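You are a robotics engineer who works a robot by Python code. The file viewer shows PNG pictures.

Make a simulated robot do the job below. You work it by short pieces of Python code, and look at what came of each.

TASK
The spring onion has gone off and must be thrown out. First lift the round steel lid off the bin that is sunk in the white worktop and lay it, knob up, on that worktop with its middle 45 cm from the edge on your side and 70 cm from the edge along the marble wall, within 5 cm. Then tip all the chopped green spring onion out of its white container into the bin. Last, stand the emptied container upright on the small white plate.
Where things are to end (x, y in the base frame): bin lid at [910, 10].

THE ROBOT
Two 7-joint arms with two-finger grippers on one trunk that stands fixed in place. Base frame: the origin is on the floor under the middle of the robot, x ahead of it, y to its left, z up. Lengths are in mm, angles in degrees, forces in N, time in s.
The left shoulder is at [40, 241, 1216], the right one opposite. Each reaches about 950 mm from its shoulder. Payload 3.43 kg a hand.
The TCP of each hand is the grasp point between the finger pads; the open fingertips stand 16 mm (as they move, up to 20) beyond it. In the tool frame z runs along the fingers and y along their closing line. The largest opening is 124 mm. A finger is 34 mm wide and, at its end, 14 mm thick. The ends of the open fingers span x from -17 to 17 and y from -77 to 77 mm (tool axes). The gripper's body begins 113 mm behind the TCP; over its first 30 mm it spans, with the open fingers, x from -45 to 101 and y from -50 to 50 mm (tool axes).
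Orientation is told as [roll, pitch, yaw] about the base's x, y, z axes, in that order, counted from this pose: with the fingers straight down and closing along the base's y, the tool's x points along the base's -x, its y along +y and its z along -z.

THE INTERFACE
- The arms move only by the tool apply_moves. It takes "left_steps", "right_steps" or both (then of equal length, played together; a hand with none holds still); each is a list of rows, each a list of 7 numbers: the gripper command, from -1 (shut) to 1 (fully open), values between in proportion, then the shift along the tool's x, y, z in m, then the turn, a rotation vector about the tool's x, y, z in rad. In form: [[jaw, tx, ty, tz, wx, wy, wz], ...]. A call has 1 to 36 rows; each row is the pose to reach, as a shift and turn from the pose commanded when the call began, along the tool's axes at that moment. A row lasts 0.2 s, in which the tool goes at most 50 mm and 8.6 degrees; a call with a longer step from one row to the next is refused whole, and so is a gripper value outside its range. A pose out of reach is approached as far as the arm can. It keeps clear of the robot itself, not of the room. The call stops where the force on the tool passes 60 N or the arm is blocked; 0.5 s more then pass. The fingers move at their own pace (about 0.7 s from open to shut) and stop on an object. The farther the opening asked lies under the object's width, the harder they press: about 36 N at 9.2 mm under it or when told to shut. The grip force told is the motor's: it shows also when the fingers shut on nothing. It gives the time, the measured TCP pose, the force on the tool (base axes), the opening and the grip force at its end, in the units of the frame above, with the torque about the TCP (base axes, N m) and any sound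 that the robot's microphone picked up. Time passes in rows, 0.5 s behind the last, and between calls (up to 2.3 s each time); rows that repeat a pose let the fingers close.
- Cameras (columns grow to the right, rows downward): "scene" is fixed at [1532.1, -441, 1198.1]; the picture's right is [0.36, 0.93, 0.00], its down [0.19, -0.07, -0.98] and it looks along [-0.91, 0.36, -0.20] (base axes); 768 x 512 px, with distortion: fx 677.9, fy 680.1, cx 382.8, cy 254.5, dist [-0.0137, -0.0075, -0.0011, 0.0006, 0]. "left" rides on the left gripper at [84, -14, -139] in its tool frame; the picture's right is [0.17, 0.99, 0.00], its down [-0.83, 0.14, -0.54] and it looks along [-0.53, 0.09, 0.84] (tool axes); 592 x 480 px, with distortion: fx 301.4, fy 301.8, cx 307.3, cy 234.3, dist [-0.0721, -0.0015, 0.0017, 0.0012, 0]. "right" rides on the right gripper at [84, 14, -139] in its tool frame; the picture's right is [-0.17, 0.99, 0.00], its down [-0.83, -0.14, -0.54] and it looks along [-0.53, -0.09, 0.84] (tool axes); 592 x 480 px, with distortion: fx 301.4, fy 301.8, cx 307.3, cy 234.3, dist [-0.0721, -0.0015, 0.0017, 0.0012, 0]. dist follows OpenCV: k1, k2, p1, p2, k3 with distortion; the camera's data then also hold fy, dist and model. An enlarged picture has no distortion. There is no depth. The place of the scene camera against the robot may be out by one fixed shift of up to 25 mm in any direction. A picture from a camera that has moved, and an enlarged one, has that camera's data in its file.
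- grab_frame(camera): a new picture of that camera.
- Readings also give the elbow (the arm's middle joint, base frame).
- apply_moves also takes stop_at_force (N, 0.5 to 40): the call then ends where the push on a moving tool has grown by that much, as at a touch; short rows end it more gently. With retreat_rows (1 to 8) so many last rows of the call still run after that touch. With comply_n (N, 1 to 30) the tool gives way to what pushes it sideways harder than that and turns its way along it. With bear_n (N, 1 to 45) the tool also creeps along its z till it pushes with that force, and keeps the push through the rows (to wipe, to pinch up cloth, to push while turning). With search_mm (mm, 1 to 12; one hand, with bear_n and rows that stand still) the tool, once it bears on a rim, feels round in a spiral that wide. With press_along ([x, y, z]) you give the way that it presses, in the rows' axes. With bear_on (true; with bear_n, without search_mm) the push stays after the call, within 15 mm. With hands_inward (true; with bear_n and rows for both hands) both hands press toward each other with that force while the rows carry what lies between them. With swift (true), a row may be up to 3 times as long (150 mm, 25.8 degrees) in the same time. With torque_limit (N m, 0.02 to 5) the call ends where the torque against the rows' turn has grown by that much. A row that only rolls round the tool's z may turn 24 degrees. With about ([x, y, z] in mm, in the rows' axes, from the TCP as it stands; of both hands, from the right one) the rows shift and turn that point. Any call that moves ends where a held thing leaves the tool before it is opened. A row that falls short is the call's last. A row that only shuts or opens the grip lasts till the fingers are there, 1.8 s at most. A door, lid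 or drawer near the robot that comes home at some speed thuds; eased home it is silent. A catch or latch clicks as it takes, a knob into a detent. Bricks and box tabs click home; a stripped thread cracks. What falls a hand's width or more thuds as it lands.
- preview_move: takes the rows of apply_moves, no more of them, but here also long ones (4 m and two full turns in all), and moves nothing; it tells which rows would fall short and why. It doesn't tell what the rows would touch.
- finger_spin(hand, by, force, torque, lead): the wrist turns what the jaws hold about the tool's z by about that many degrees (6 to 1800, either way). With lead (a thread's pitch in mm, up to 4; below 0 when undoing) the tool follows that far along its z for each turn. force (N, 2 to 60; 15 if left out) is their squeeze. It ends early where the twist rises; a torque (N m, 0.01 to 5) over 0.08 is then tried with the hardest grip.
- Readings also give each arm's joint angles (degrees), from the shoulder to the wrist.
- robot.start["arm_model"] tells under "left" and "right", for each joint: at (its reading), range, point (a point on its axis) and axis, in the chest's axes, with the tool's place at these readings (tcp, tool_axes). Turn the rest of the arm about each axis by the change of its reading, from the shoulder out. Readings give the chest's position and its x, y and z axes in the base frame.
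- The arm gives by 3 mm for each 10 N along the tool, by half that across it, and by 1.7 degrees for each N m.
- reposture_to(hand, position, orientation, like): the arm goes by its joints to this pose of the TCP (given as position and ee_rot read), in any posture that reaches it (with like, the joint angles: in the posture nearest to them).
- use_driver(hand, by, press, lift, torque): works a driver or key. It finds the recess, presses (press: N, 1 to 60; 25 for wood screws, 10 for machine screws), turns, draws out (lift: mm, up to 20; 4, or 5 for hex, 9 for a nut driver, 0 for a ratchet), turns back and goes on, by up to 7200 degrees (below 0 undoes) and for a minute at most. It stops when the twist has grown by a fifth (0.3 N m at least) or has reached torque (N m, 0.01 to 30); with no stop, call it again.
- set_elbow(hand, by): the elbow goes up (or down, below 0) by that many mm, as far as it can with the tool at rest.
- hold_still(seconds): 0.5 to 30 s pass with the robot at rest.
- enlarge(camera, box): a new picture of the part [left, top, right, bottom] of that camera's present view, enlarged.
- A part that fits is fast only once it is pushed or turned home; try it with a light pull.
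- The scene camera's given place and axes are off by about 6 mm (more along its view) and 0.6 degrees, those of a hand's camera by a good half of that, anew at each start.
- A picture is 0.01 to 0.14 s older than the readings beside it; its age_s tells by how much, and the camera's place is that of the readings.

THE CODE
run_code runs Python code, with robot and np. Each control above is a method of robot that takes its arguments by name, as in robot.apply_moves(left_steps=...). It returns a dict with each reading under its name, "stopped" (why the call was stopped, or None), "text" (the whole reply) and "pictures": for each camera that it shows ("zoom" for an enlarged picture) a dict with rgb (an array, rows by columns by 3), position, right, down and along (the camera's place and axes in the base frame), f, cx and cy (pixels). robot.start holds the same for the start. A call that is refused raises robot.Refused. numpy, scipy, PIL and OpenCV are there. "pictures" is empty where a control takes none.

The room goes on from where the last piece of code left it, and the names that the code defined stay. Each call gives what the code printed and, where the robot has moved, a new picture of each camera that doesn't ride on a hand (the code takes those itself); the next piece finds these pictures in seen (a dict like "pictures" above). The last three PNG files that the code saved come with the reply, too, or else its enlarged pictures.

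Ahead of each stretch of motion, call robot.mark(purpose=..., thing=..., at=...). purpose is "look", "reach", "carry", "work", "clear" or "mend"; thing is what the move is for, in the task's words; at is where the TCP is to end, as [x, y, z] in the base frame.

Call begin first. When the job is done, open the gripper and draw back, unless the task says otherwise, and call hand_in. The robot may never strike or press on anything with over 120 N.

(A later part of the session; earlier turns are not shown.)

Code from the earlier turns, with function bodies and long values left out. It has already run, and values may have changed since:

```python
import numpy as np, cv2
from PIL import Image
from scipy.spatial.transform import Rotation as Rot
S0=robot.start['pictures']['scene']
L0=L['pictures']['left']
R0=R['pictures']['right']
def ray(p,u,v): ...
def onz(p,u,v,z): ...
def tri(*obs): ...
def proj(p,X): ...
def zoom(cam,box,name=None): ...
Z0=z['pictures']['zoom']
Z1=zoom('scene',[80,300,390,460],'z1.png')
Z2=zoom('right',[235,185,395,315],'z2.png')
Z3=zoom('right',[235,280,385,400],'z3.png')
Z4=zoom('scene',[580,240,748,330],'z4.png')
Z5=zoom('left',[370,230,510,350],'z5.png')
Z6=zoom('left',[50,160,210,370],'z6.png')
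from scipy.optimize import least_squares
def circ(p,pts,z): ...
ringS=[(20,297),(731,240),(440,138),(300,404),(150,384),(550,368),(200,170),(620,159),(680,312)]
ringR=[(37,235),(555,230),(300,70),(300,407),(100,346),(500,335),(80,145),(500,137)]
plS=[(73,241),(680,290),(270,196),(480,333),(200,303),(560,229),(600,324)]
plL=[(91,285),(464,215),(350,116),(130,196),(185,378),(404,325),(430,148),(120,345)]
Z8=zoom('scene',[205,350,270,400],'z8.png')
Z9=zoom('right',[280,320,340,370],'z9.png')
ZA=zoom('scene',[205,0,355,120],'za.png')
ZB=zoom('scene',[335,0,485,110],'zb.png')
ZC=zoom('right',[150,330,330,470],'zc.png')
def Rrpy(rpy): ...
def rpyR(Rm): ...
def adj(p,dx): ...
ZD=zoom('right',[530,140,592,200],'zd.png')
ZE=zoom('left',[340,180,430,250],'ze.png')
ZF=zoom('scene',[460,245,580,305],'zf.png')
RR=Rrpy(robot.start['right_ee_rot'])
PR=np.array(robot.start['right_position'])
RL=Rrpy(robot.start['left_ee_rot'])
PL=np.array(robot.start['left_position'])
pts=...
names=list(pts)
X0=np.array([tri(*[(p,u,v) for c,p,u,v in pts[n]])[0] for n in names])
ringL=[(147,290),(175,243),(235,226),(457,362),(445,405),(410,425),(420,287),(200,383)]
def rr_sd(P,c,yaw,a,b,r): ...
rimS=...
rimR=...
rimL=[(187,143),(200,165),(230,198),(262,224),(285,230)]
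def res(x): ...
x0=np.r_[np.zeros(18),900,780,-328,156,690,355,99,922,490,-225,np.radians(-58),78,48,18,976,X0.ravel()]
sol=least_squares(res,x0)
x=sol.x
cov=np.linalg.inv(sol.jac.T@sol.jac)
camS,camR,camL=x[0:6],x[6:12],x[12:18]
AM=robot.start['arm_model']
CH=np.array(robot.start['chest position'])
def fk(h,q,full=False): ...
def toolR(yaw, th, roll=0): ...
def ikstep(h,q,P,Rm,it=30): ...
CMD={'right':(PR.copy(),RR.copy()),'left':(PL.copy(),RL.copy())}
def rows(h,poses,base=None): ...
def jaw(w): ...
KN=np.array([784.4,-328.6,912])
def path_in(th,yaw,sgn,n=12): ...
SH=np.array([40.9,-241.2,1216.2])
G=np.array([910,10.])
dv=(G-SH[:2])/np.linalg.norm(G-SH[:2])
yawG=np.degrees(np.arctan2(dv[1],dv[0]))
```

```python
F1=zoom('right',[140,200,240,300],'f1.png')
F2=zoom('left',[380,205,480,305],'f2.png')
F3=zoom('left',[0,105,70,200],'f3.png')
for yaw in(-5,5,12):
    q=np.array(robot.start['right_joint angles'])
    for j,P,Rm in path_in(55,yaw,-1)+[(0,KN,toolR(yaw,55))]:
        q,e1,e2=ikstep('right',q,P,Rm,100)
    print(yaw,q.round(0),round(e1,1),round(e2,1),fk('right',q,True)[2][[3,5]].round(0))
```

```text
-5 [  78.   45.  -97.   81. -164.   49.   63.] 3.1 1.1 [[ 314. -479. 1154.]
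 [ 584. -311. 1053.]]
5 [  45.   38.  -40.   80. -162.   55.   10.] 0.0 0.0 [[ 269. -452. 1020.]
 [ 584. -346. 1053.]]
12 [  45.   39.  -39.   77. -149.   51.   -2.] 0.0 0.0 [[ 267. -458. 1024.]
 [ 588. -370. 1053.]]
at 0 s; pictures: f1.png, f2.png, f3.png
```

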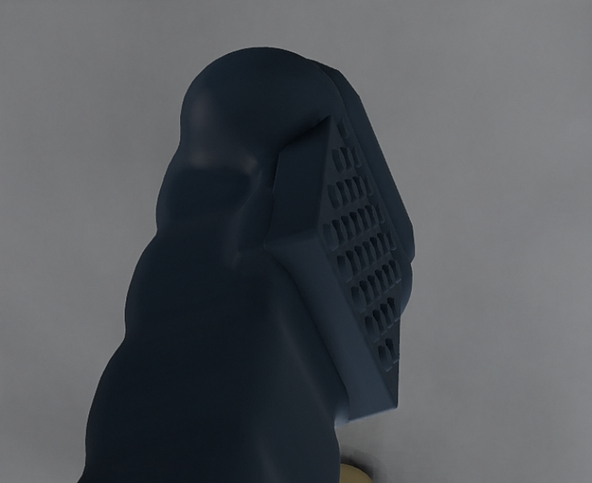

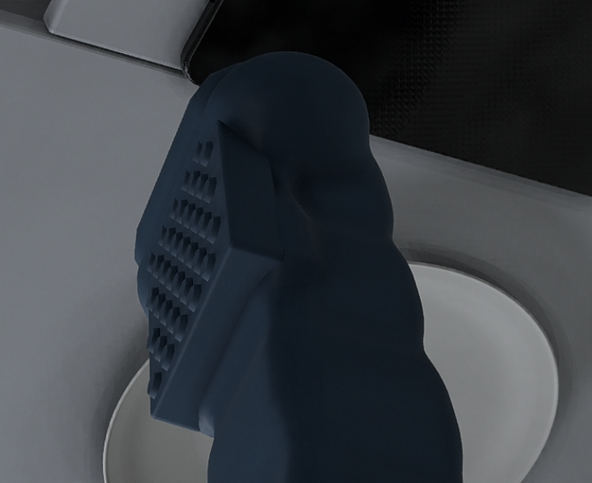

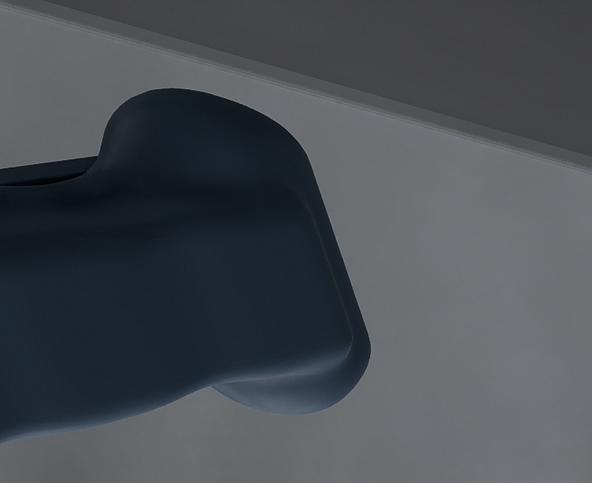

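```python
def totool(P,Rm,X): return Rm.T@(np.array(X)-P)
for u,v in[(331,117),(316,232),(398,408),(402,290),(322,62),(413,240)]:
    o,d=ray(F1,u,v);o=totool(PR,RR,o);d=RR.T@d;n=np.array([0,1,np.tan(np.radians(13))]);t=(-62-o@n)/(d@n);print('pad',(o+t*d).round(1))
def timed(f,vmax=45,wmax=8.0,ramp=3,ramp_end=None,nmax=36,minrows=2):
    # f(s)->(jaw,P,R); rows at an even pace with eased ends
    ss=np.linspace(0,1,401);pp=[f(s) for s in ss]
    c=np.r_[0,np.cumsum([max(np.linalg.norm(b[1]-a[1])/vmax,np.degrees(Rot.from_matrix(b[2]@a[2].T).magnitude())/wmax,1e-9) for a,b in zip(pp,pp[1:])])]
    re=ramp if ramp_end is None else ramp_end
    for n in range(minrows,200):
        k=np.arange(n)+1.;w=np.minimum(1,np.minimum(k/(ramp+1),(n+1-k)/(re+1)))
        if w.sum()>=c[-1]: break
    assert n<=nmax,n
    return [f(s) for s in np.interp(np.cumsum(w)/w.sum()*c[-1],c,ss)]
def bez(*P):
    P=[np.array(p,float) for p in P]
    def f(s):
        Q=P
        while len(Q)>1: Q=[a*(1-s)+b*s for a,b in zip(Q,Q[1:])]
        return Q[0]
    return f
def sm(s,a=0,b=1):
    t=np.clip((s-a)/(b-a),0,1);return t*t*(3-2*t)
def show(r):
    print('stopped',r['stopped']);print(r['text'])
def go(left=None,right=None,**kw):
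    a={}
    if left is not None and right is not None:
        n=max(len(left),len(right));left=left+[left[-1]]*(n-len(left));right=right+[right[-1]]*(n-len(right))
    if left is not None:a['left_steps']=rows('left',left)
    if right is not None:a['right_steps']=rows('right',right)
    r=robot.apply_moves(**a,**kw)
    for h,p in(('left',left),('right',right)):
        if p is None: continue
        if r['stopped']: CMD[h]=(np.array(r[h+'_position']),Rrpy(r[h+'_ee_rot']))
        else: CMD[h]=(np.array(p[-1][1],float),p[-1][2].copy())
        print(h,'pos err',np.array(r[h+'_position'])-p[-1][1],'rot err',np.degrees(Rot.from_matrix(Rrpy(r[h+'_ee_rot'])@p[-1][2].T).as_rotvec()))
    show(r);return r
def snap(cam,name,k=2):
    q=robot.grab_frame(camera=cam)['pictures'][cam];h,w=q['rgb'].shape[:2]
    Image.fromarray(q['rgb']).resize((w*k,h*k),Image.LANCZOS).save(name);return q
YK,TK=9,55
RK=toolR(YK,TK);PRE=KN+[0,0,7]-RK[:,2]*45+[0,0,25]
b=bez(PR,PR+(PRE-PR)*0.55+[0,0,40],PRE)
f=lambda s:(1+(jaw(44)-1)*sm(s,0.1,0.7),b(s),toolR(-8+(YK+8)*s,TK*s,-180*(1-s)))
pa=timed(f,wmax=8.3,ramp=2,ramp_end=3);print(len(pa),PRE)
pv=robot.preview_move(right_steps=rows('right',pa));print(pv['text'])
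if 'every row' in pv['text']:
    robot.mark(purpose='reach',thing='bin lid',at=[float(v) for v in PRE])
    r=go(right=pa)
    R1=snap('right','r1.png');L1=snap('left','l1.png')
```

```text
pad [ 11.7 -62.9   3.8]
pad [ 10.3 -57.7 -18.5]
pad [-14.5 -57.8 -18.1]
pad [-12.9 -62.6   2.5]
pad [ 16.1 -64.2   9.6]
pad [-15.2 -65.9  17.1]
24 [ 747.99 -334.37  969.81]
every row is in reach
right pos err [-0.29 -1.23 -1.61] rot err [ 0.19 -0.07 -0.25]
stopped None
t: 5.4
left_position: [334.1, 69.7, 1244.8]
left_ee_rot: [-0.2, -0.1, -7.6]
left_force: [0.6, -0.1, 0.2]
left_wrist_torque: [-0.04, -0.01, -0.01]
left_gripper_width: 124.0
left_grip_force: 0.1
left_joint angles: [122.8, 29.0, -78.1, 113.4, -97.0, 127.3, -141.4]
left_elbow: [316.0, 393.5, 1402.6]
right_position: [747.7, -335.6, 968.2]
right_ee_rot: [-0.3, 55.1, -171.5]
right_force: [-0.2, -0.9, 0.2]
right_wrist_torque: [0.0, -0.02, -0.01]
right_gripper_width: 44.4
right_grip_force: 0.0
right_joint angles: [44.7, 46.0, -38.1, 90.9, -155.4, 60.9, 6.1]
right_elbow: [249.8, -491.0, 1040.5]
right joints allow a turn about the tool's z of: [180.0, -270.0]
chest position: [0.9, 0.1, 1216.2]
chest axes: [[1.0, 0.0, 0.0], [0.0, 1.0, 0.0], [0.0, 0.0, 1.0]]
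at 5 s; pictures: scene, r1.png, l1.png
```

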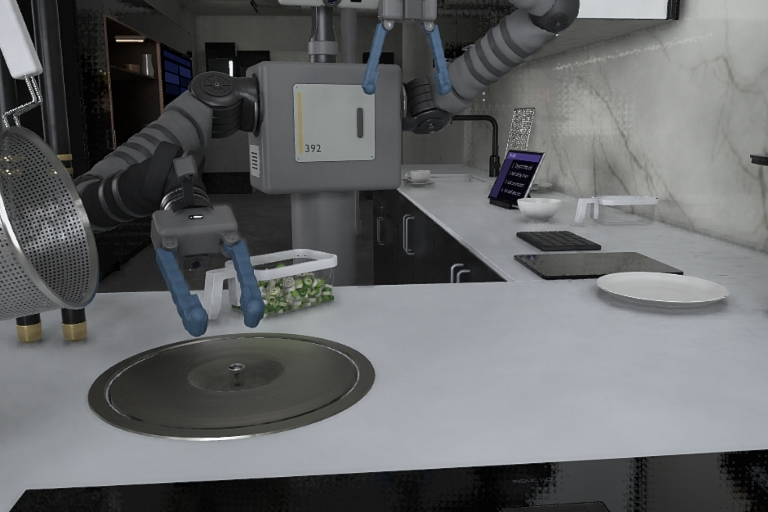

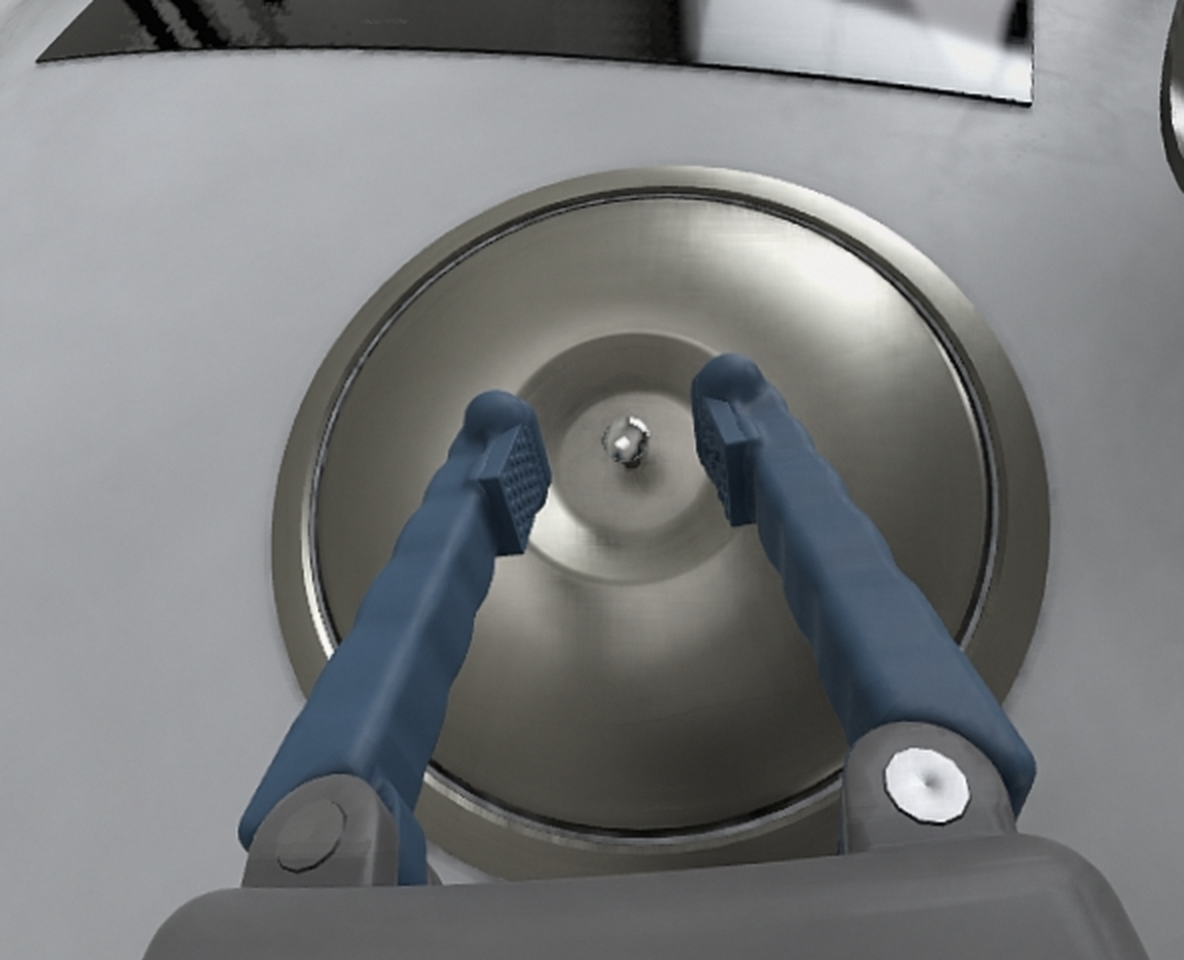

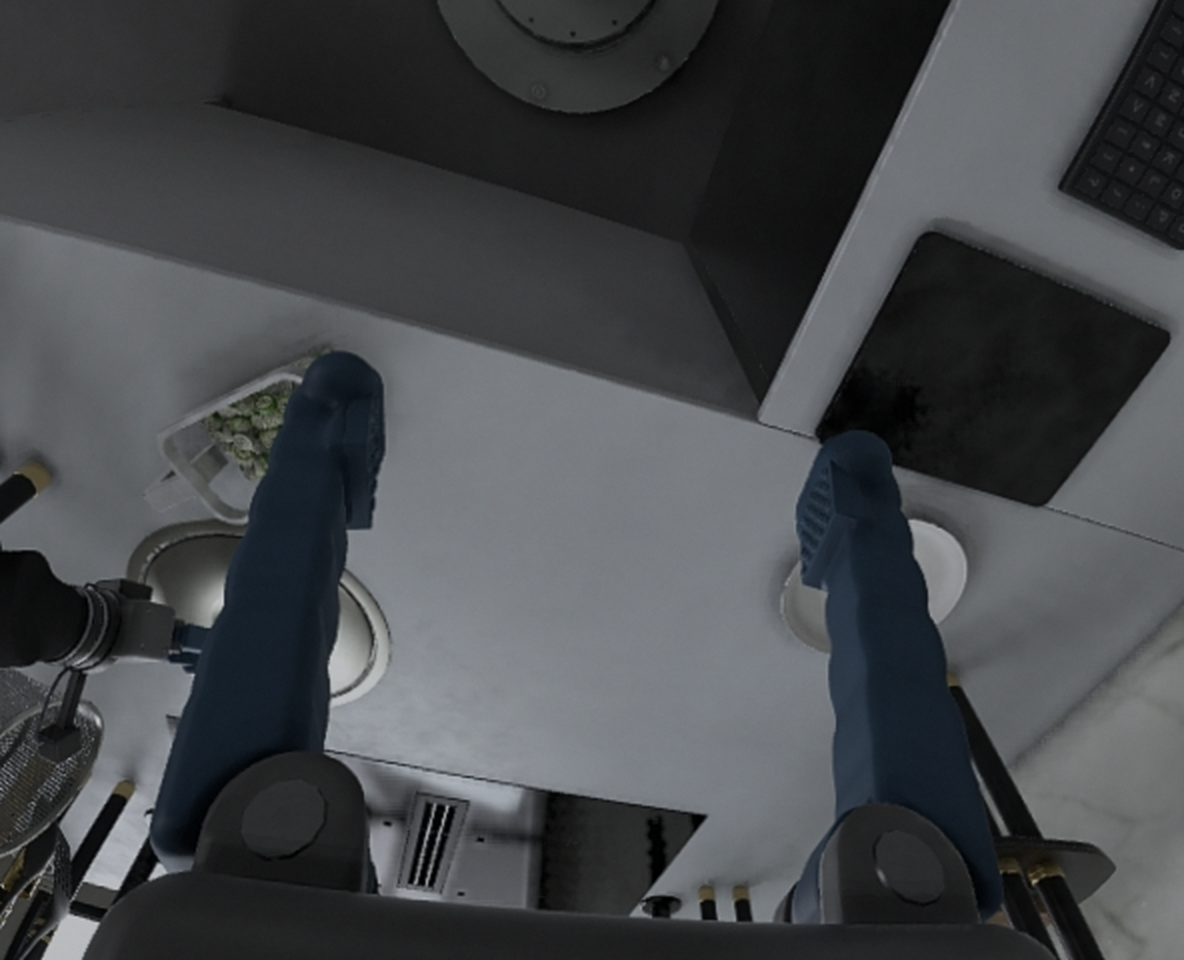

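```python
K1=zoom('right',[230,160,400,300],'k1.png')
K2=zoom('scene',[150,270,330,400],'k2.png')
K3=zoom('scene',[60,120,300,330],'k3.png')
print(tri((R1,313.5,220.5),(adj(Z8,camS),375,185)),tri((R1,313.5,220.5),(Z9,295,275)))
ringR1=[(272,540),(1050,520),(690,166),(400,275),(940,270),(302,705),(1005,700),(480,868)]
for zz in(898,902,906):print(zz,circ(R1,[(u/2,v/2) for u,v in ringR1],zz))
Pm=np.array(r['right_position']);Rm_=Rrpy(r['right_ee_rot'])
print(proj(adj(K2,camS),[Pm,Pm+Rm_@[0,22,0],Pm+Rm_@[0,-22,0],Pm+Rm_@[-17,27,19],Pm+Rm_@[-17,-27,19],KN]))
print(proj(K1,[Pm,Pm+Rm_@[11,22,4],Pm+Rm_@[11,-22,4],KN]))
```

```text
(array([ 779.6, -329.3,  909.3]), [1.5, 1.5]) (array([ 780.8, -329.2,  908.6]), [1.8, 1.8])
898 (array([ 779.4, -330.5]), np.float64(155.6), array([-0. , -0.3,  1.3, -2.2,  0.5,  2.3, -0.6, -1. ]))
902 (array([ 777.7, -331.1]), np.float64(152.8), array([-0. , -0.3,  1.2, -2.2,  0.5,  2.2, -0.6, -0.9]))
906 (array([ 776. , -331.6]), np.float64(150.0), array([-0. , -0.3,  1.2, -2.1,  0.5,  2.2, -0.6, -0.9]))
[[318.21 162.94]
 [243.57 173.68]
 [390.83 152.49]
 [236.59 263.89]
 [417.01 234.98]
 [370.59 383.12]]
[[265.69 238.25]
 [394.72 144.91]
 [116.95 185.79]
 [280.43 183.93]]
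at 5 s; pictures: k1.png, k2.png, k3.png
```

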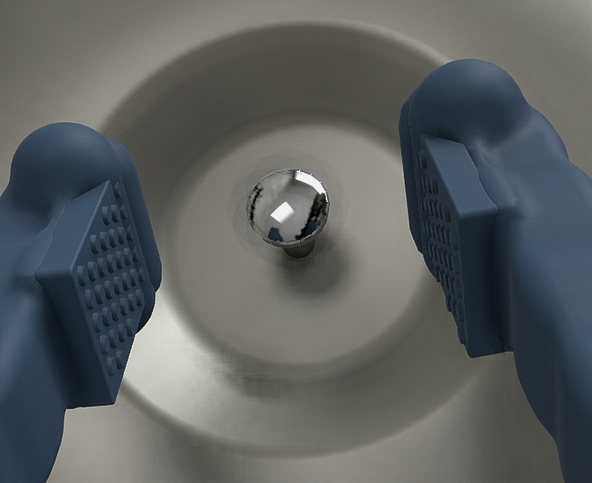

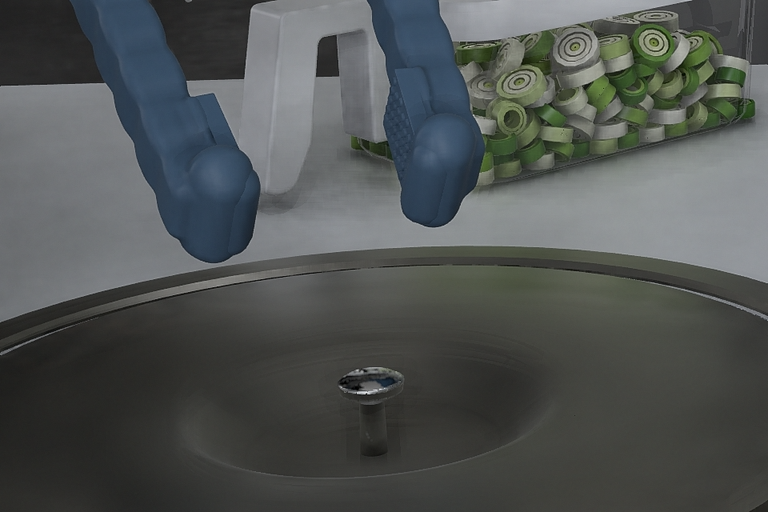

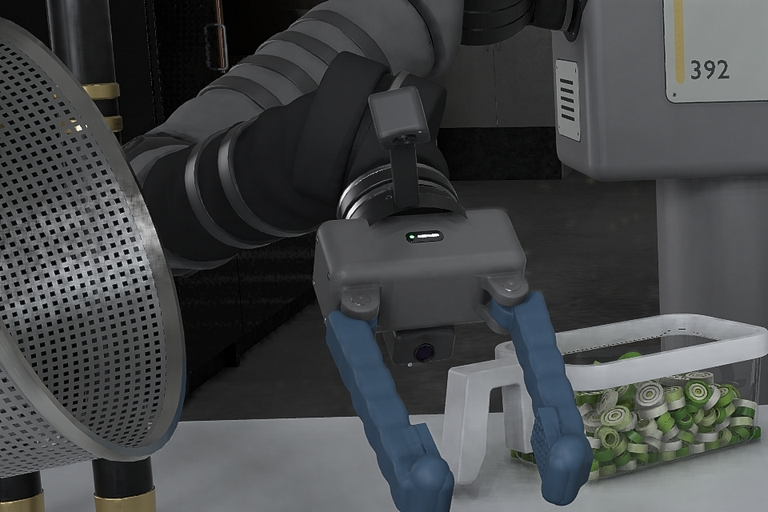

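```python
def adjt(p,Rm,dx): return adj(p,np.r_[Rm@dx[:3],Rm@dx[3:]])
P1,Rm1=Pm.copy(),Rm_.copy()
def miss(p,u,v,P):
    o,d=ray(p,u,v);e=P-o;return e-d*(e@d)
def res2(x):
    cs,cr=x[:6],x[6:12];kn=x[12:15];a,b,c,b2,c2=x[15:20];zt=x[20];rr=x[21];base=x[22];hb=x[23:29].reshape(2,3);hh=x[29:35].reshape(2,3);cn=x[35:38]
    r=[cs[:3]/14,cs[3:]/0.4,cr[:3]/2.0,cr[3:]/0.25]
    k1=adjt(K1,Rm1,cr);k2=adj(K2,cs);T=lambda v:P1+Rm1@np.array(v)
    for p,u,v,P in[(k1,71,272,T([a,-b,c])),(k1,459,213,T([a,b,c])),(k1,112,405,T([-a,-b,c])),(k1,468,357,T([-a,b,c])),(k1,109,181,T([a,-b2,c2])),(k1,421,134,T([a,b2,c2])),(k2,213,93,T([a,b,c])),(k2,394,69,T([a,-b,c]))]:
        r.append(miss(p,u,v,P)/0.5)
    r.append([(c+18)/2.5])
    r+= [miss(k1,288,208,kn)/0.4,miss(k2,371,383,kn)/0.4,miss(adjt(Z9,RR,cr),295,275,kn)/1.2]
    r+= [miss(k2,373,451,np.r_[kn[:2],base])/0.5,miss(k1,299,243,np.r_[kn[:2],base])/0.6]
    for q,pp in((adj(Z1,cs),ringS),(adjt(Z3,RR,cr),ringR),(adjt(R1,Rm1,cr),[(u/2,v/2) for u,v in ringR1])):
        r.append([(np.linalg.norm(onz(q,u,v,zt+1.5)[:2]-kn[:2])-rr)/2 for u,v in pp])
    r+=[miss(adj(S0,cs),26,489,hb[0])/2.5,miss(adjt(ZC,RR,cr),386,217,hb[0])/2.5,miss(adjt(R1,Rm1,cr),515.5,52.5,hb[0])/2]
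    r+=[miss(adjt(R0,RR,cr),540,385.5,hb[1])/3,miss(adjt(R1,Rm1,cr),18,31.5,hb[1])/3,(hb[:,2]-zt-2)/3]
    r+=[miss(adj(Z0,cs),112,200,hh[0]),miss(adjt(Z2,RR,cr),125,416,hh[0]),miss(adj(Z0,cs),143,207,hh[1]),miss(adjt(Z2,RR,cr),156,438,hh[1])]
    r+=[miss(adj(ZF,cs),354,294,cn),miss(adjt(ZD,RR,cr),333,263,cn),[(cn[2]-zt)/1.5]]
    for p,Rm,P,uv in((ZA,RR,PR,[(168,474),(513,474)]),(ZB,RL,PL,[(196,440),(542,442)])):
        r.append(miss(adj(p,cs),*np.mean(uv,0),P+Rm@[0,0,16])/2)
    return np.concatenate([np.ravel(a) for a in r])
x0=np.r_[camS,np.zeros(6),KN,12,26,-18,24,4,900,155,890,970,-522,902,1183,243,902,548,-331,972,565,-322,973,500,211,901]
s2=least_squares(res2,x0);x=s2.x;print(s2.cost,len(s2.fun))
print('S',x[:6],'R',x[6:12],'knob',x[12:15],'pad',x[15:20],'zt,r,base',x[20:23],x[23:])
print(np.sqrt(np.diag(np.linalg.inv(s2.jac.T@s2.jac)))[12:23])
```

```text
14.125689186980367 119
S [-14.98   4.74 -11.82   0.04   0.1    0.15] R [ 1.48 -1.32 -2.21 -0.08  0.11  0.04] knob [ 780.  -328.8  909.8] pad [ 12.32  27.11 -20.7   25.12   5.08] zt,r,base [898.83 156.1  889.1 ] [ 967.48 -522.64  901.03 1180.74  246.41  899.94  544.4  -331.28  970.73  562.05 -322.76  971.26  497.76  213.78  898.72]
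[1.15 0.33 1.1  0.32 0.27 1.34 0.44 1.73 1.13 0.76 1.23]
at 5 s; pictures: none, as the robot has not moved
```

```python
camS2=x[:6].copy();camRt=x[6:12].copy()
KN=np.array([780.,-328.8,910.3]);OFFR=np.array([0.3,1.2,1.4])
GK=np.array([782,-328.5,917.2]);c0=CMD['right'][0].copy()
b=bez(c0,GK+OFFR+[-10,-1.5,22],GK+OFFR)
pa=timed(lambda s:(jaw(44-10*sm(s,0,0.6)),b(s),RK),vmax=18,ramp=1,ramp_end=3)
pa+=[pa[-1]]+[(-1,GK+OFFR,RK)]
print(len(pa))
robot.mark(purpose='reach',thing='bin lid',at=[float(v) for v in GK])
r=go(right=pa)
K4=zoom('right',[230,160,400,300],'k4.png');K5=zoom('scene',[150,290,330,420],'k5.png')
```

```text
8
right pos err [ 1.5  0.  -1.7] rot err [ 0.23  0.04 -0.07]
stopped None
t: 7.8
left_position: [332.9, 69.7, 1244.6]
left_ee_rot: [-0.2, -0.1, -7.6]
left_force: [-0.4, 0.5, 0.6]
left_mean force: [-0.03, 0.08, -0.01]
left_wrist_torque: [-0.02, 0.01, -0.02]
left_gripper_width: 124.0
left_grip_force: 0.2
left_joint angles: [122.8, 29.0, -78.1, 113.4, -97.0, 127.3, -141.4]
left_elbow: [316.0, 393.5, 1402.6]
right_position: [783.8, -327.3, 916.9]
right_ee_rot: [-0.4, 55.0, -171.4]
right_force: [6.2, -1.0, -0.7]
right_mean force: [1.19, -0.14, -0.32]
right_wrist_torque: [-0.03, -0.05, 0.05]
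right_gripper_width: 12.5
right_grip_force: 35.8
right_joint angles: [45.1, 39.2, -39.1, 79.0, -154.7, 53.2, 3.3]
right_elbow: [264.2, -455.2, 1022.2]
right joints allow a turn about the tool's z of: [180.0, -260.0]
chest position: [-0.4, 0.4, 1215.4]
chest axes: [[1.0, 0.0002, -0.0005], [-0.0002, 1.0, 0.0001], [0.0005, -0.0001, 1.0]]
at 8 s; pictures: scene, k4.png, k5.png
```

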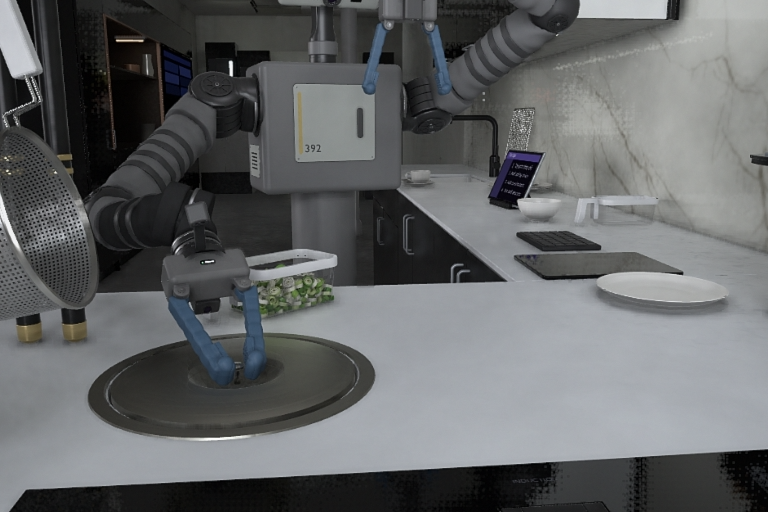

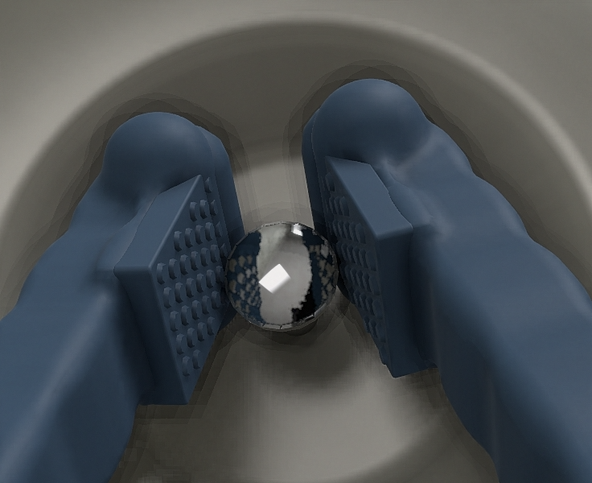

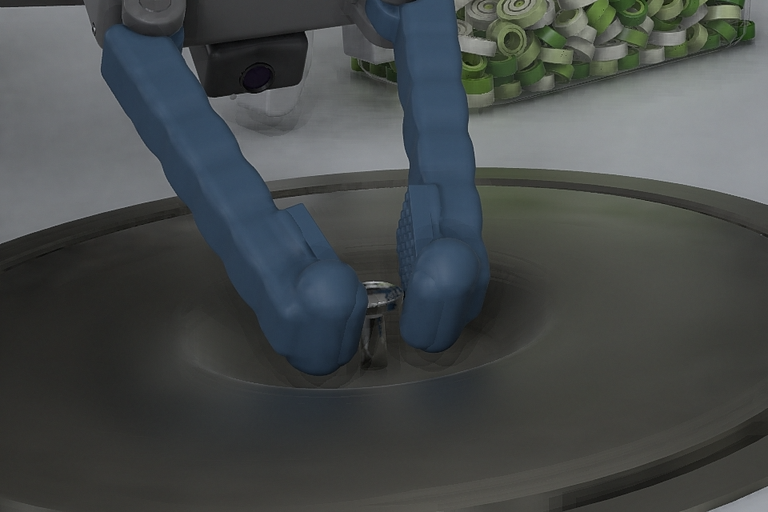

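```python
c0=CMD['right'][0].copy();UP=c0+[2,5,58]
b=bez(c0,c0+[0,0,35],UP)
pa=timed(lambda s:(-1,b(s),RK),vmax=18,ramp=3,ramp_end=2);print(len(pa))
robot.mark(purpose='carry',thing='bin lid',at=[888.,4.,930.])
r=go(right=pa)
K6=zoom('right',[230,160,400,300],'k6.png');K7=zoom('scene',[70,230,400,450],'k7.png');L2=snap('left','l2.png')
```

```text
6
right pos err [-0.1 -1.4 -0.3] rot err [ 0.17  0.03 -0.15]
stopped None
t: 9.4
left_position: [332.4, 69.7, 1244.8]
left_ee_rot: [-0.2, -0.1, -7.6]
left_force: [-0.5, 0.7, 0.6]
left_wrist_torque: [0.01, -0.01, -0.02]
left_gripper_width: 124.0
left_grip_force: 0.2
left_joint angles: [122.8, 29.0, -78.1, 113.4, -97.0, 127.3, -141.4]
left_elbow: [316.0, 393.5, 1402.6]
right_position: [784.2, -323.7, 976.3]
right_ee_rot: [-0.3, 55.0, -171.4]
right_force: [-0.1, -0.9, -3.5]
right_wrist_torque: [-0.03, -0.01, 0.0]
right_gripper_width: 11.9
right_grip_force: 35.7
right_joint angles: [50.2, 40.9, -40.0, 82.6, -154.8, 60.6, 2.9]
right_elbow: [279.8, -464.1, 1047.9]
right joints allow a turn about the tool's z of: [180.0, -270.0]
chest position: [-0.8, 0.4, 1215.4]
chest axes: [[1.0, 0.0, -0.0002], [0.0, 1.0, 0.0], [0.0002, 0.0, 1.0]]
at 9 s; pictures: scene, k6.png, k7.png, l2.png
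```

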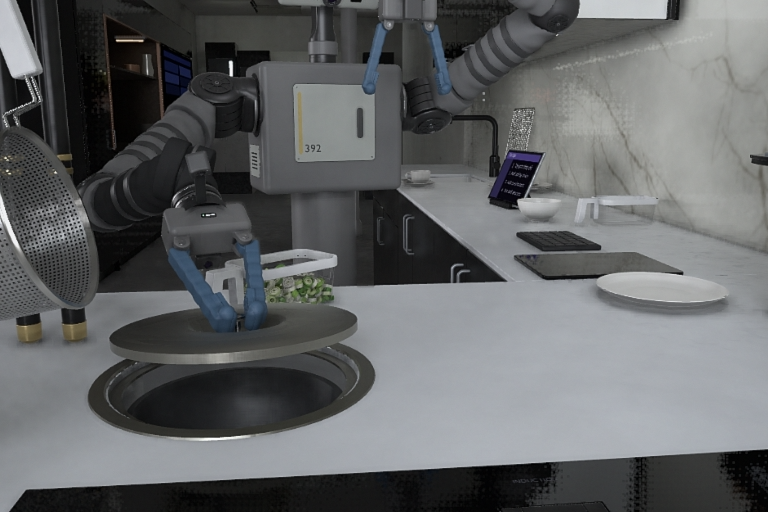

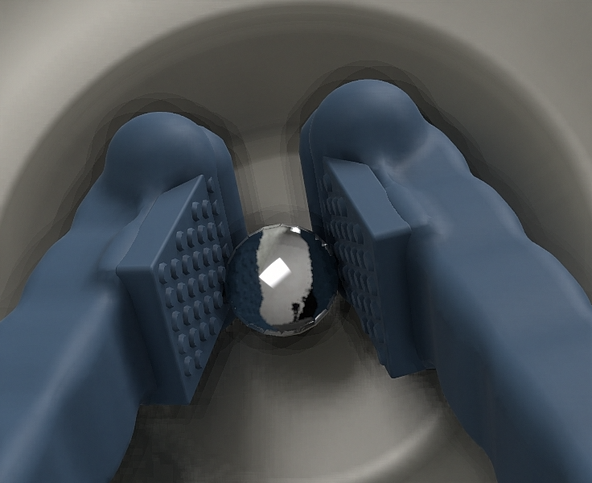

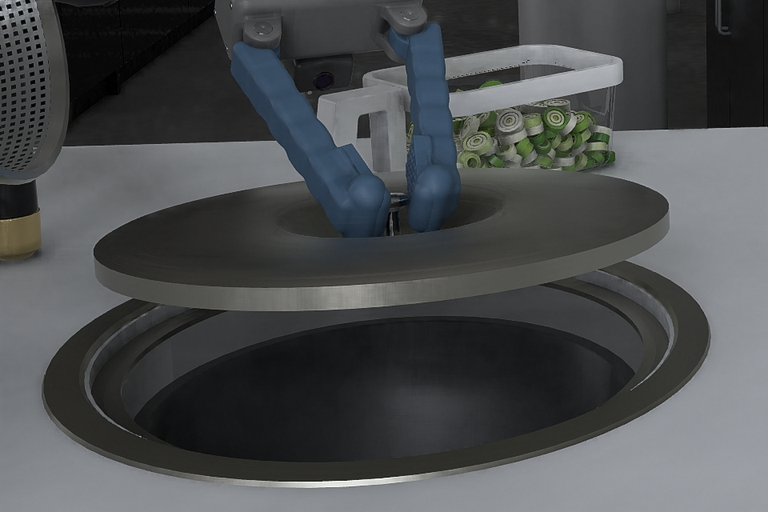

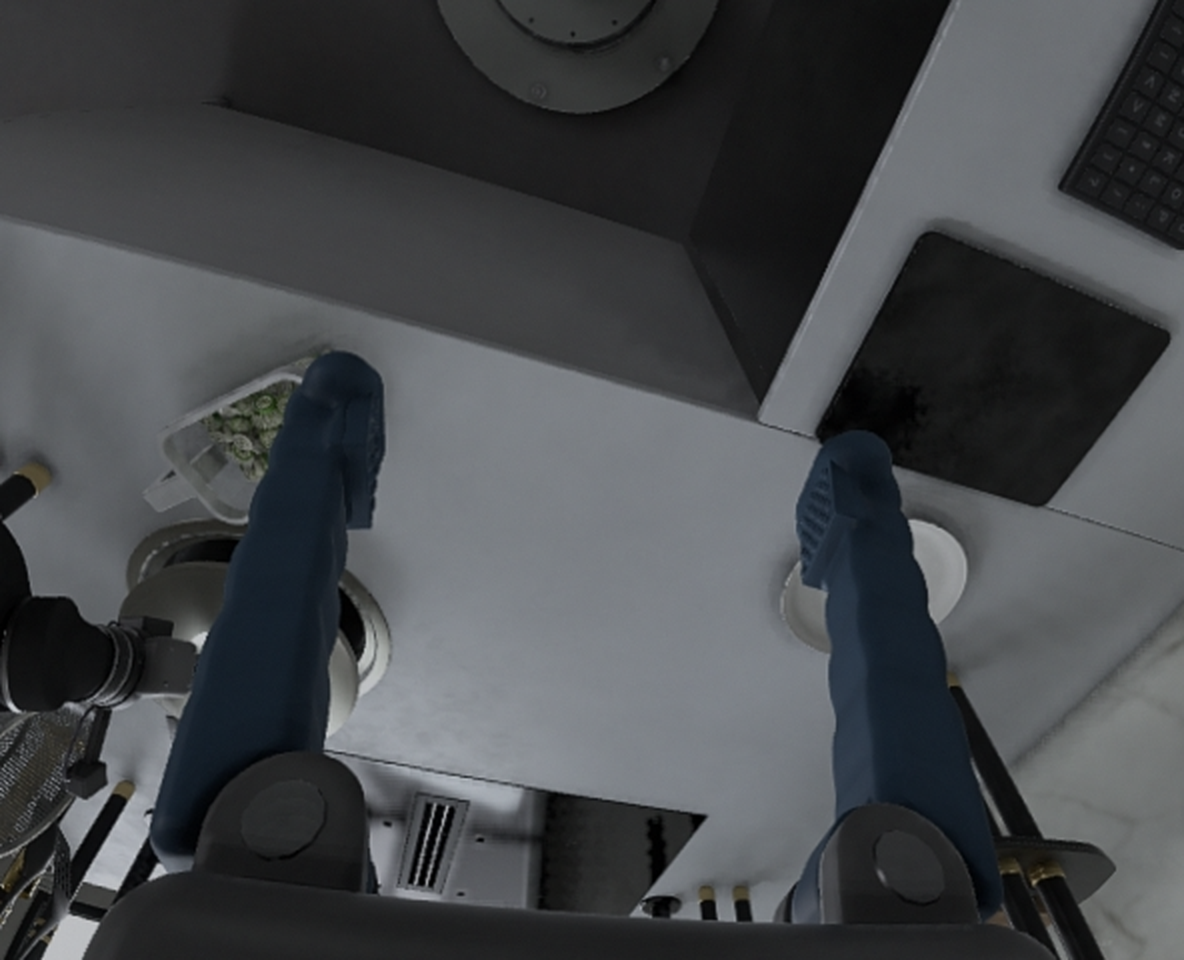

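```python
R2=snap('right','r2.png')
P2=np.array(r['right_position']);Rm2=Rrpy(r['right_ee_rot'])
k7=adj(K7,camS2)
kn2,e=tri((adjt(K6,Rm2,camRt),283,279),(k7,395,201));print('knob',kn2,e,totool(P2,Rm2,kn2))
top=[(93,252),(669,205),(200,283),(330,287),(500,266),(600,241),(520,169),(200,202),(620,180),(130,223)]
def lidres(x):
    n=np.array([np.sin(x[0]),np.sin(x[1]),1.]);n/=np.linalg.norm(n);c=kn2-n*x[2];out=[]
    for u,v in top:
        o,d=ray(k7,u,v);X=o+d*((c-o)@n)/(d@n);out.append(np.linalg.norm(X-c)-x[3])
    return out
s3=least_squares(lidres,[0,0,10,133]);print(np.degrees(s3.x[:2]),s3.x[2:],s3.fun)
# opening of the bin
inner=[(121,392),(640,350),(160,338),(590,300)]
for zz in (885,890):print(circ(k7,inner,zz))
```

```text
knob [ 780.3 -323.8  968.8] [0.5, 0.5] [-8.36 -0.48  1.13]
[-6.1  -0.26] [  7.9  132.19] [ 3.31  0.21 -0.43  4.23 -1.47 -4.7   0.32 -0.18 -3.38  2.09]
(array([ 768.3, -328.2]), np.float64(125.1), array([-0.6,  0.5,  0.6, -0.5]))
(array([ 780.8, -330. ]), np.float64(123.0), array([-0.5,  0.5,  0.6, -0.5]))
at 9 s; pictures: r2.png
```

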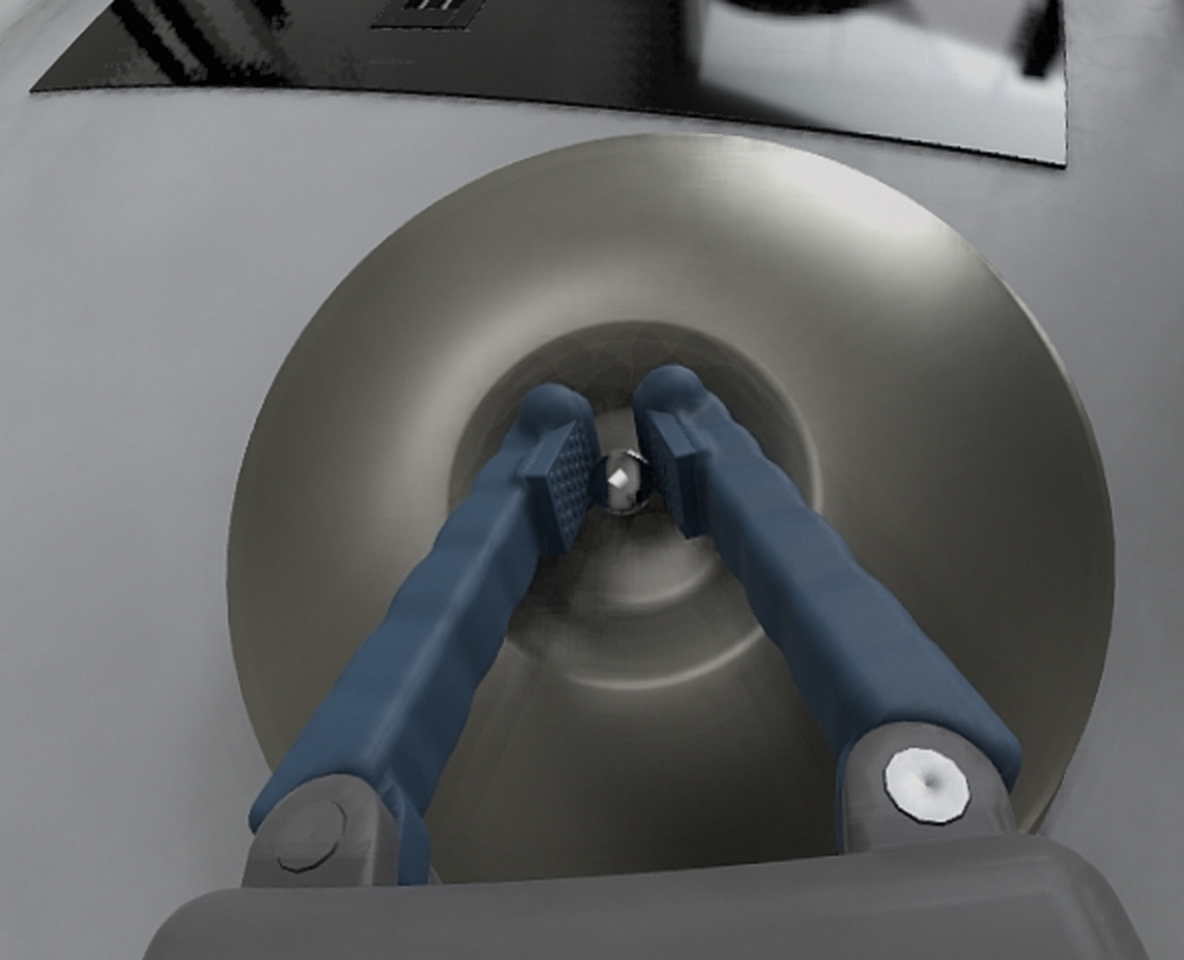

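```python
c0=CMD['right'][0].copy();SET=np.r_[G-dv*22,926.5];RG=toolR(yawG,TK);ABV=SET+[0,0,22]
b=bez(c0,[820,-220,985],[SET[0]-8,SET[1]-25,990],ABV)
pa=timed(lambda s:(-1,b(s),toolR(YK+(yawG-YK)*s,TK)),vmax=36,ramp=3,ramp_end=4);print(len(pa))
dn=[(-1,ABV+(SET-ABV)*s,RG) for s in (0.25,0.5,0.7,0.85,1)]
pv=robot.preview_move(right_steps=rows('right',pa+dn));print(pv['text'])
if 'every row' in pv['text']:
    robot.mark(purpose='carry',thing='bin lid',at=[float(v) for v in SET])
    r=go(right=pa)
    if not r['stopped']:
        r=go(right=dn,stop_at_force=7)
    K8=zoom('scene',[380,270,740,510],'k8.png');R3=snap('right','r3.png')
```

```text
14
every row is in reach
right pos err [-0.07 -0.89  1.2 ] rot err [ 0.3  -0.23 -0.09]
stopped None
t: 12.7
left_position: [332.4, 69.7, 1244.8]
left_ee_rot: [-0.2, -0.1, -7.6]
left_force: [0.3, -0.3, -0.2]
left_wrist_torque: [-0.02, -0.01, -0.01]
left_gripper_width: 124.0
left_grip_force: 0.1
left_joint angles: [122.8, 29.0, -78.1, 113.4, -97.0, 127.3, -141.4]
left_elbow: [315.0, 394.0, 1403.4]
right_position: [888.8, 3.0, 949.7]
right_ee_rot: [-0.4, 55.3, -164.3]
right_force: [-0.1, 1.8, -3.7]
right_wrist_torque: [0.0, -0.04, 0.02]
right_gripper_width: 11.9
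right_grip_force: 35.8
right_joint angles: [74.4, -3.5, -69.9, 27.6, -145.8, 38.0, 15.5]
right_elbow: [390.6, -189.6, 1132.3]
right joints allow a turn about the tool's z of: [170.0, -200.0]
chest position: [-0.8, 0.5, 1215.4]
chest axes: [[1.0, 0.0, -0.0002], [0.0, 1.0, 0.0], [0.0002, 0.0, 1.0]]
right pos err [-0.97 -0.29  1.4 ] rot err [ 0.33  0.09 -0.13]
stopped None
t: 14.2
left_position: [332.4, 69.7, 1244.8]
left_ee_rot: [-0.2, -0.1, -7.6]
left_force: [-0.8, -0.4, 0.0]
left_wrist_torque: [-0.02, 0.01, 0.0]
left_gripper_width: 124.0
left_grip_force: 0.0
left_joint angles: [122.8, 29.0, -78.1, 113.4, -97.0, 127.3, -141.4]
left_elbow: [317.5, 390.4, 1402.3]
right_position: [887.9, 3.6, 927.9]
right_ee_rot: [-0.6, 55.0, -164.5]
right_force: [0.3, -1.4, -1.7]
right_wrist_torque: [-0.01, 0.05, -0.01]
right_gripper_width: 11.9
right_grip_force: 36.0
right_joint angles: [73.2, -5.2, -69.2, 23.5, -144.3, 34.6, 14.1]
right_elbow: [392.9, -181.5, 1122.8]
right joints allow a turn about the tool's z of: [170.0, -190.0]
chest position: [-0.9, 0.5, 1215.4]
chest axes: [[1.0, -0.0001, -0.0001], [0.0001, 1.0, 0.0], [0.0001, 0.0, 1.0]]
at 14 s; pictures: scene, k8.png, r3.png
```

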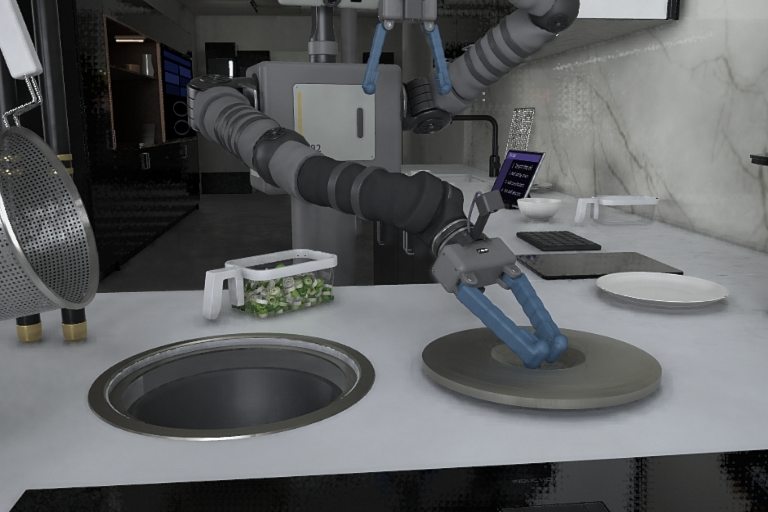

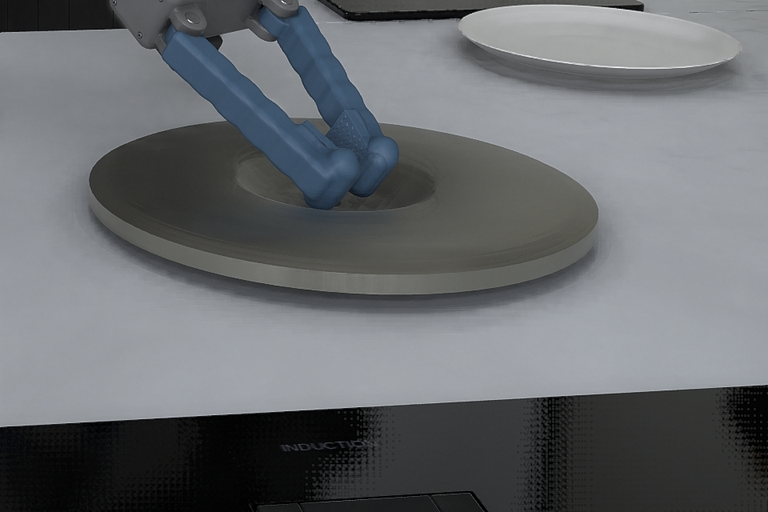

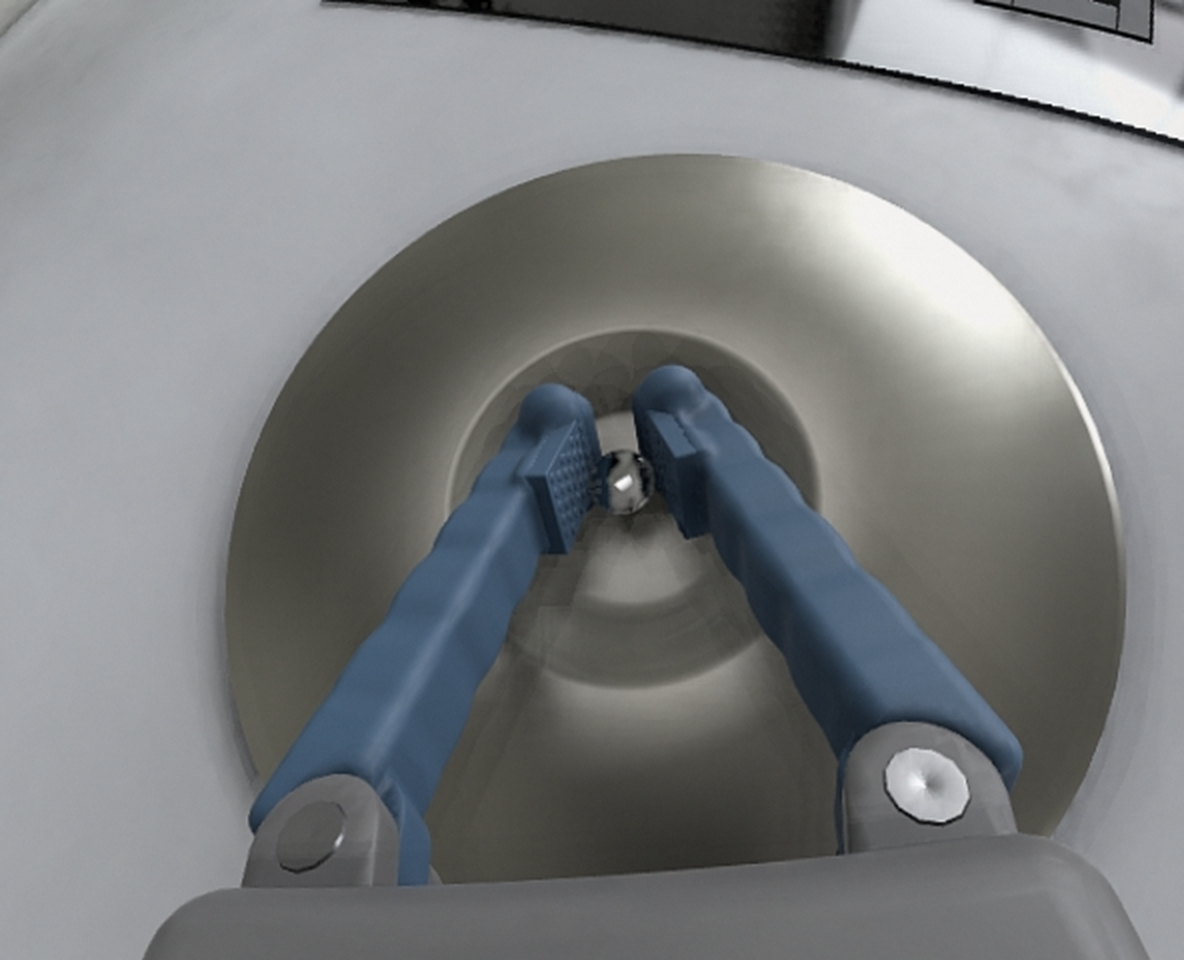

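```python
c0=CMD['right'][0].copy()
r=go(right=[(-1,c0+[0,0,-d],RG) for d in(1.5,3,4.2,5.2)],stop_at_force=5)
K8=zoom('scene',[380,270,740,510],'k8.png');R3=snap('right','r3.png')
```

```text
right pos err [-0.07 -0.59  6.3 ] rot err [ 0.36 -0.   -0.23]
stopped stopped in row 4 (right hand): the force on the tool changed by as much as was asked; the commanded pose now lies on the row's line, as far along as the tool got
t: 15.4
left_position: [331.8, 70.2, 1244.8]
left_ee_rot: [-0.2, -0.1, -7.6]
left_force: [-1.2, -0.3, -0.1]
left_wrist_torque: [-0.01, 0.02, 0.01]
left_gripper_width: 124.0
left_grip_force: 0.1
left_joint angles: [122.8, 29.0, -78.1, 113.4, -97.0, 127.3, -141.4]
left_elbow: [317.5, 390.4, 1402.3]
right_position: [888.8, 3.3, 927.6]
right_ee_rot: [-0.6, 55.1, -164.6]
right_force: [0.2, 0.0, -0.4]
right_wrist_torque: [0.07, -0.02, 0.0]
right_gripper_width: 11.9
right_grip_force: 35.8
right_joint angles: [73.2, -5.8, -69.0, 22.4, -143.7, 34.0, 13.6]
right_elbow: [387.0, -176.0, 1122.4]
right joints allow a turn about the tool's z of: [170.0, -190.0]
chest position: [-0.9, 0.5, 1215.4]
chest axes: [[1.0, 0.0001, -0.0001], [-0.0001, 1.0, 0.0], [0.0001, 0.0, 1.0]]
stopped in row 4 (right hand): the force on the tool changed by as much as was asked; the commanded pose now lies on the row's line, as far along as the tool got
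at 15 s; pictures: scene, k8.png, r3.png
```

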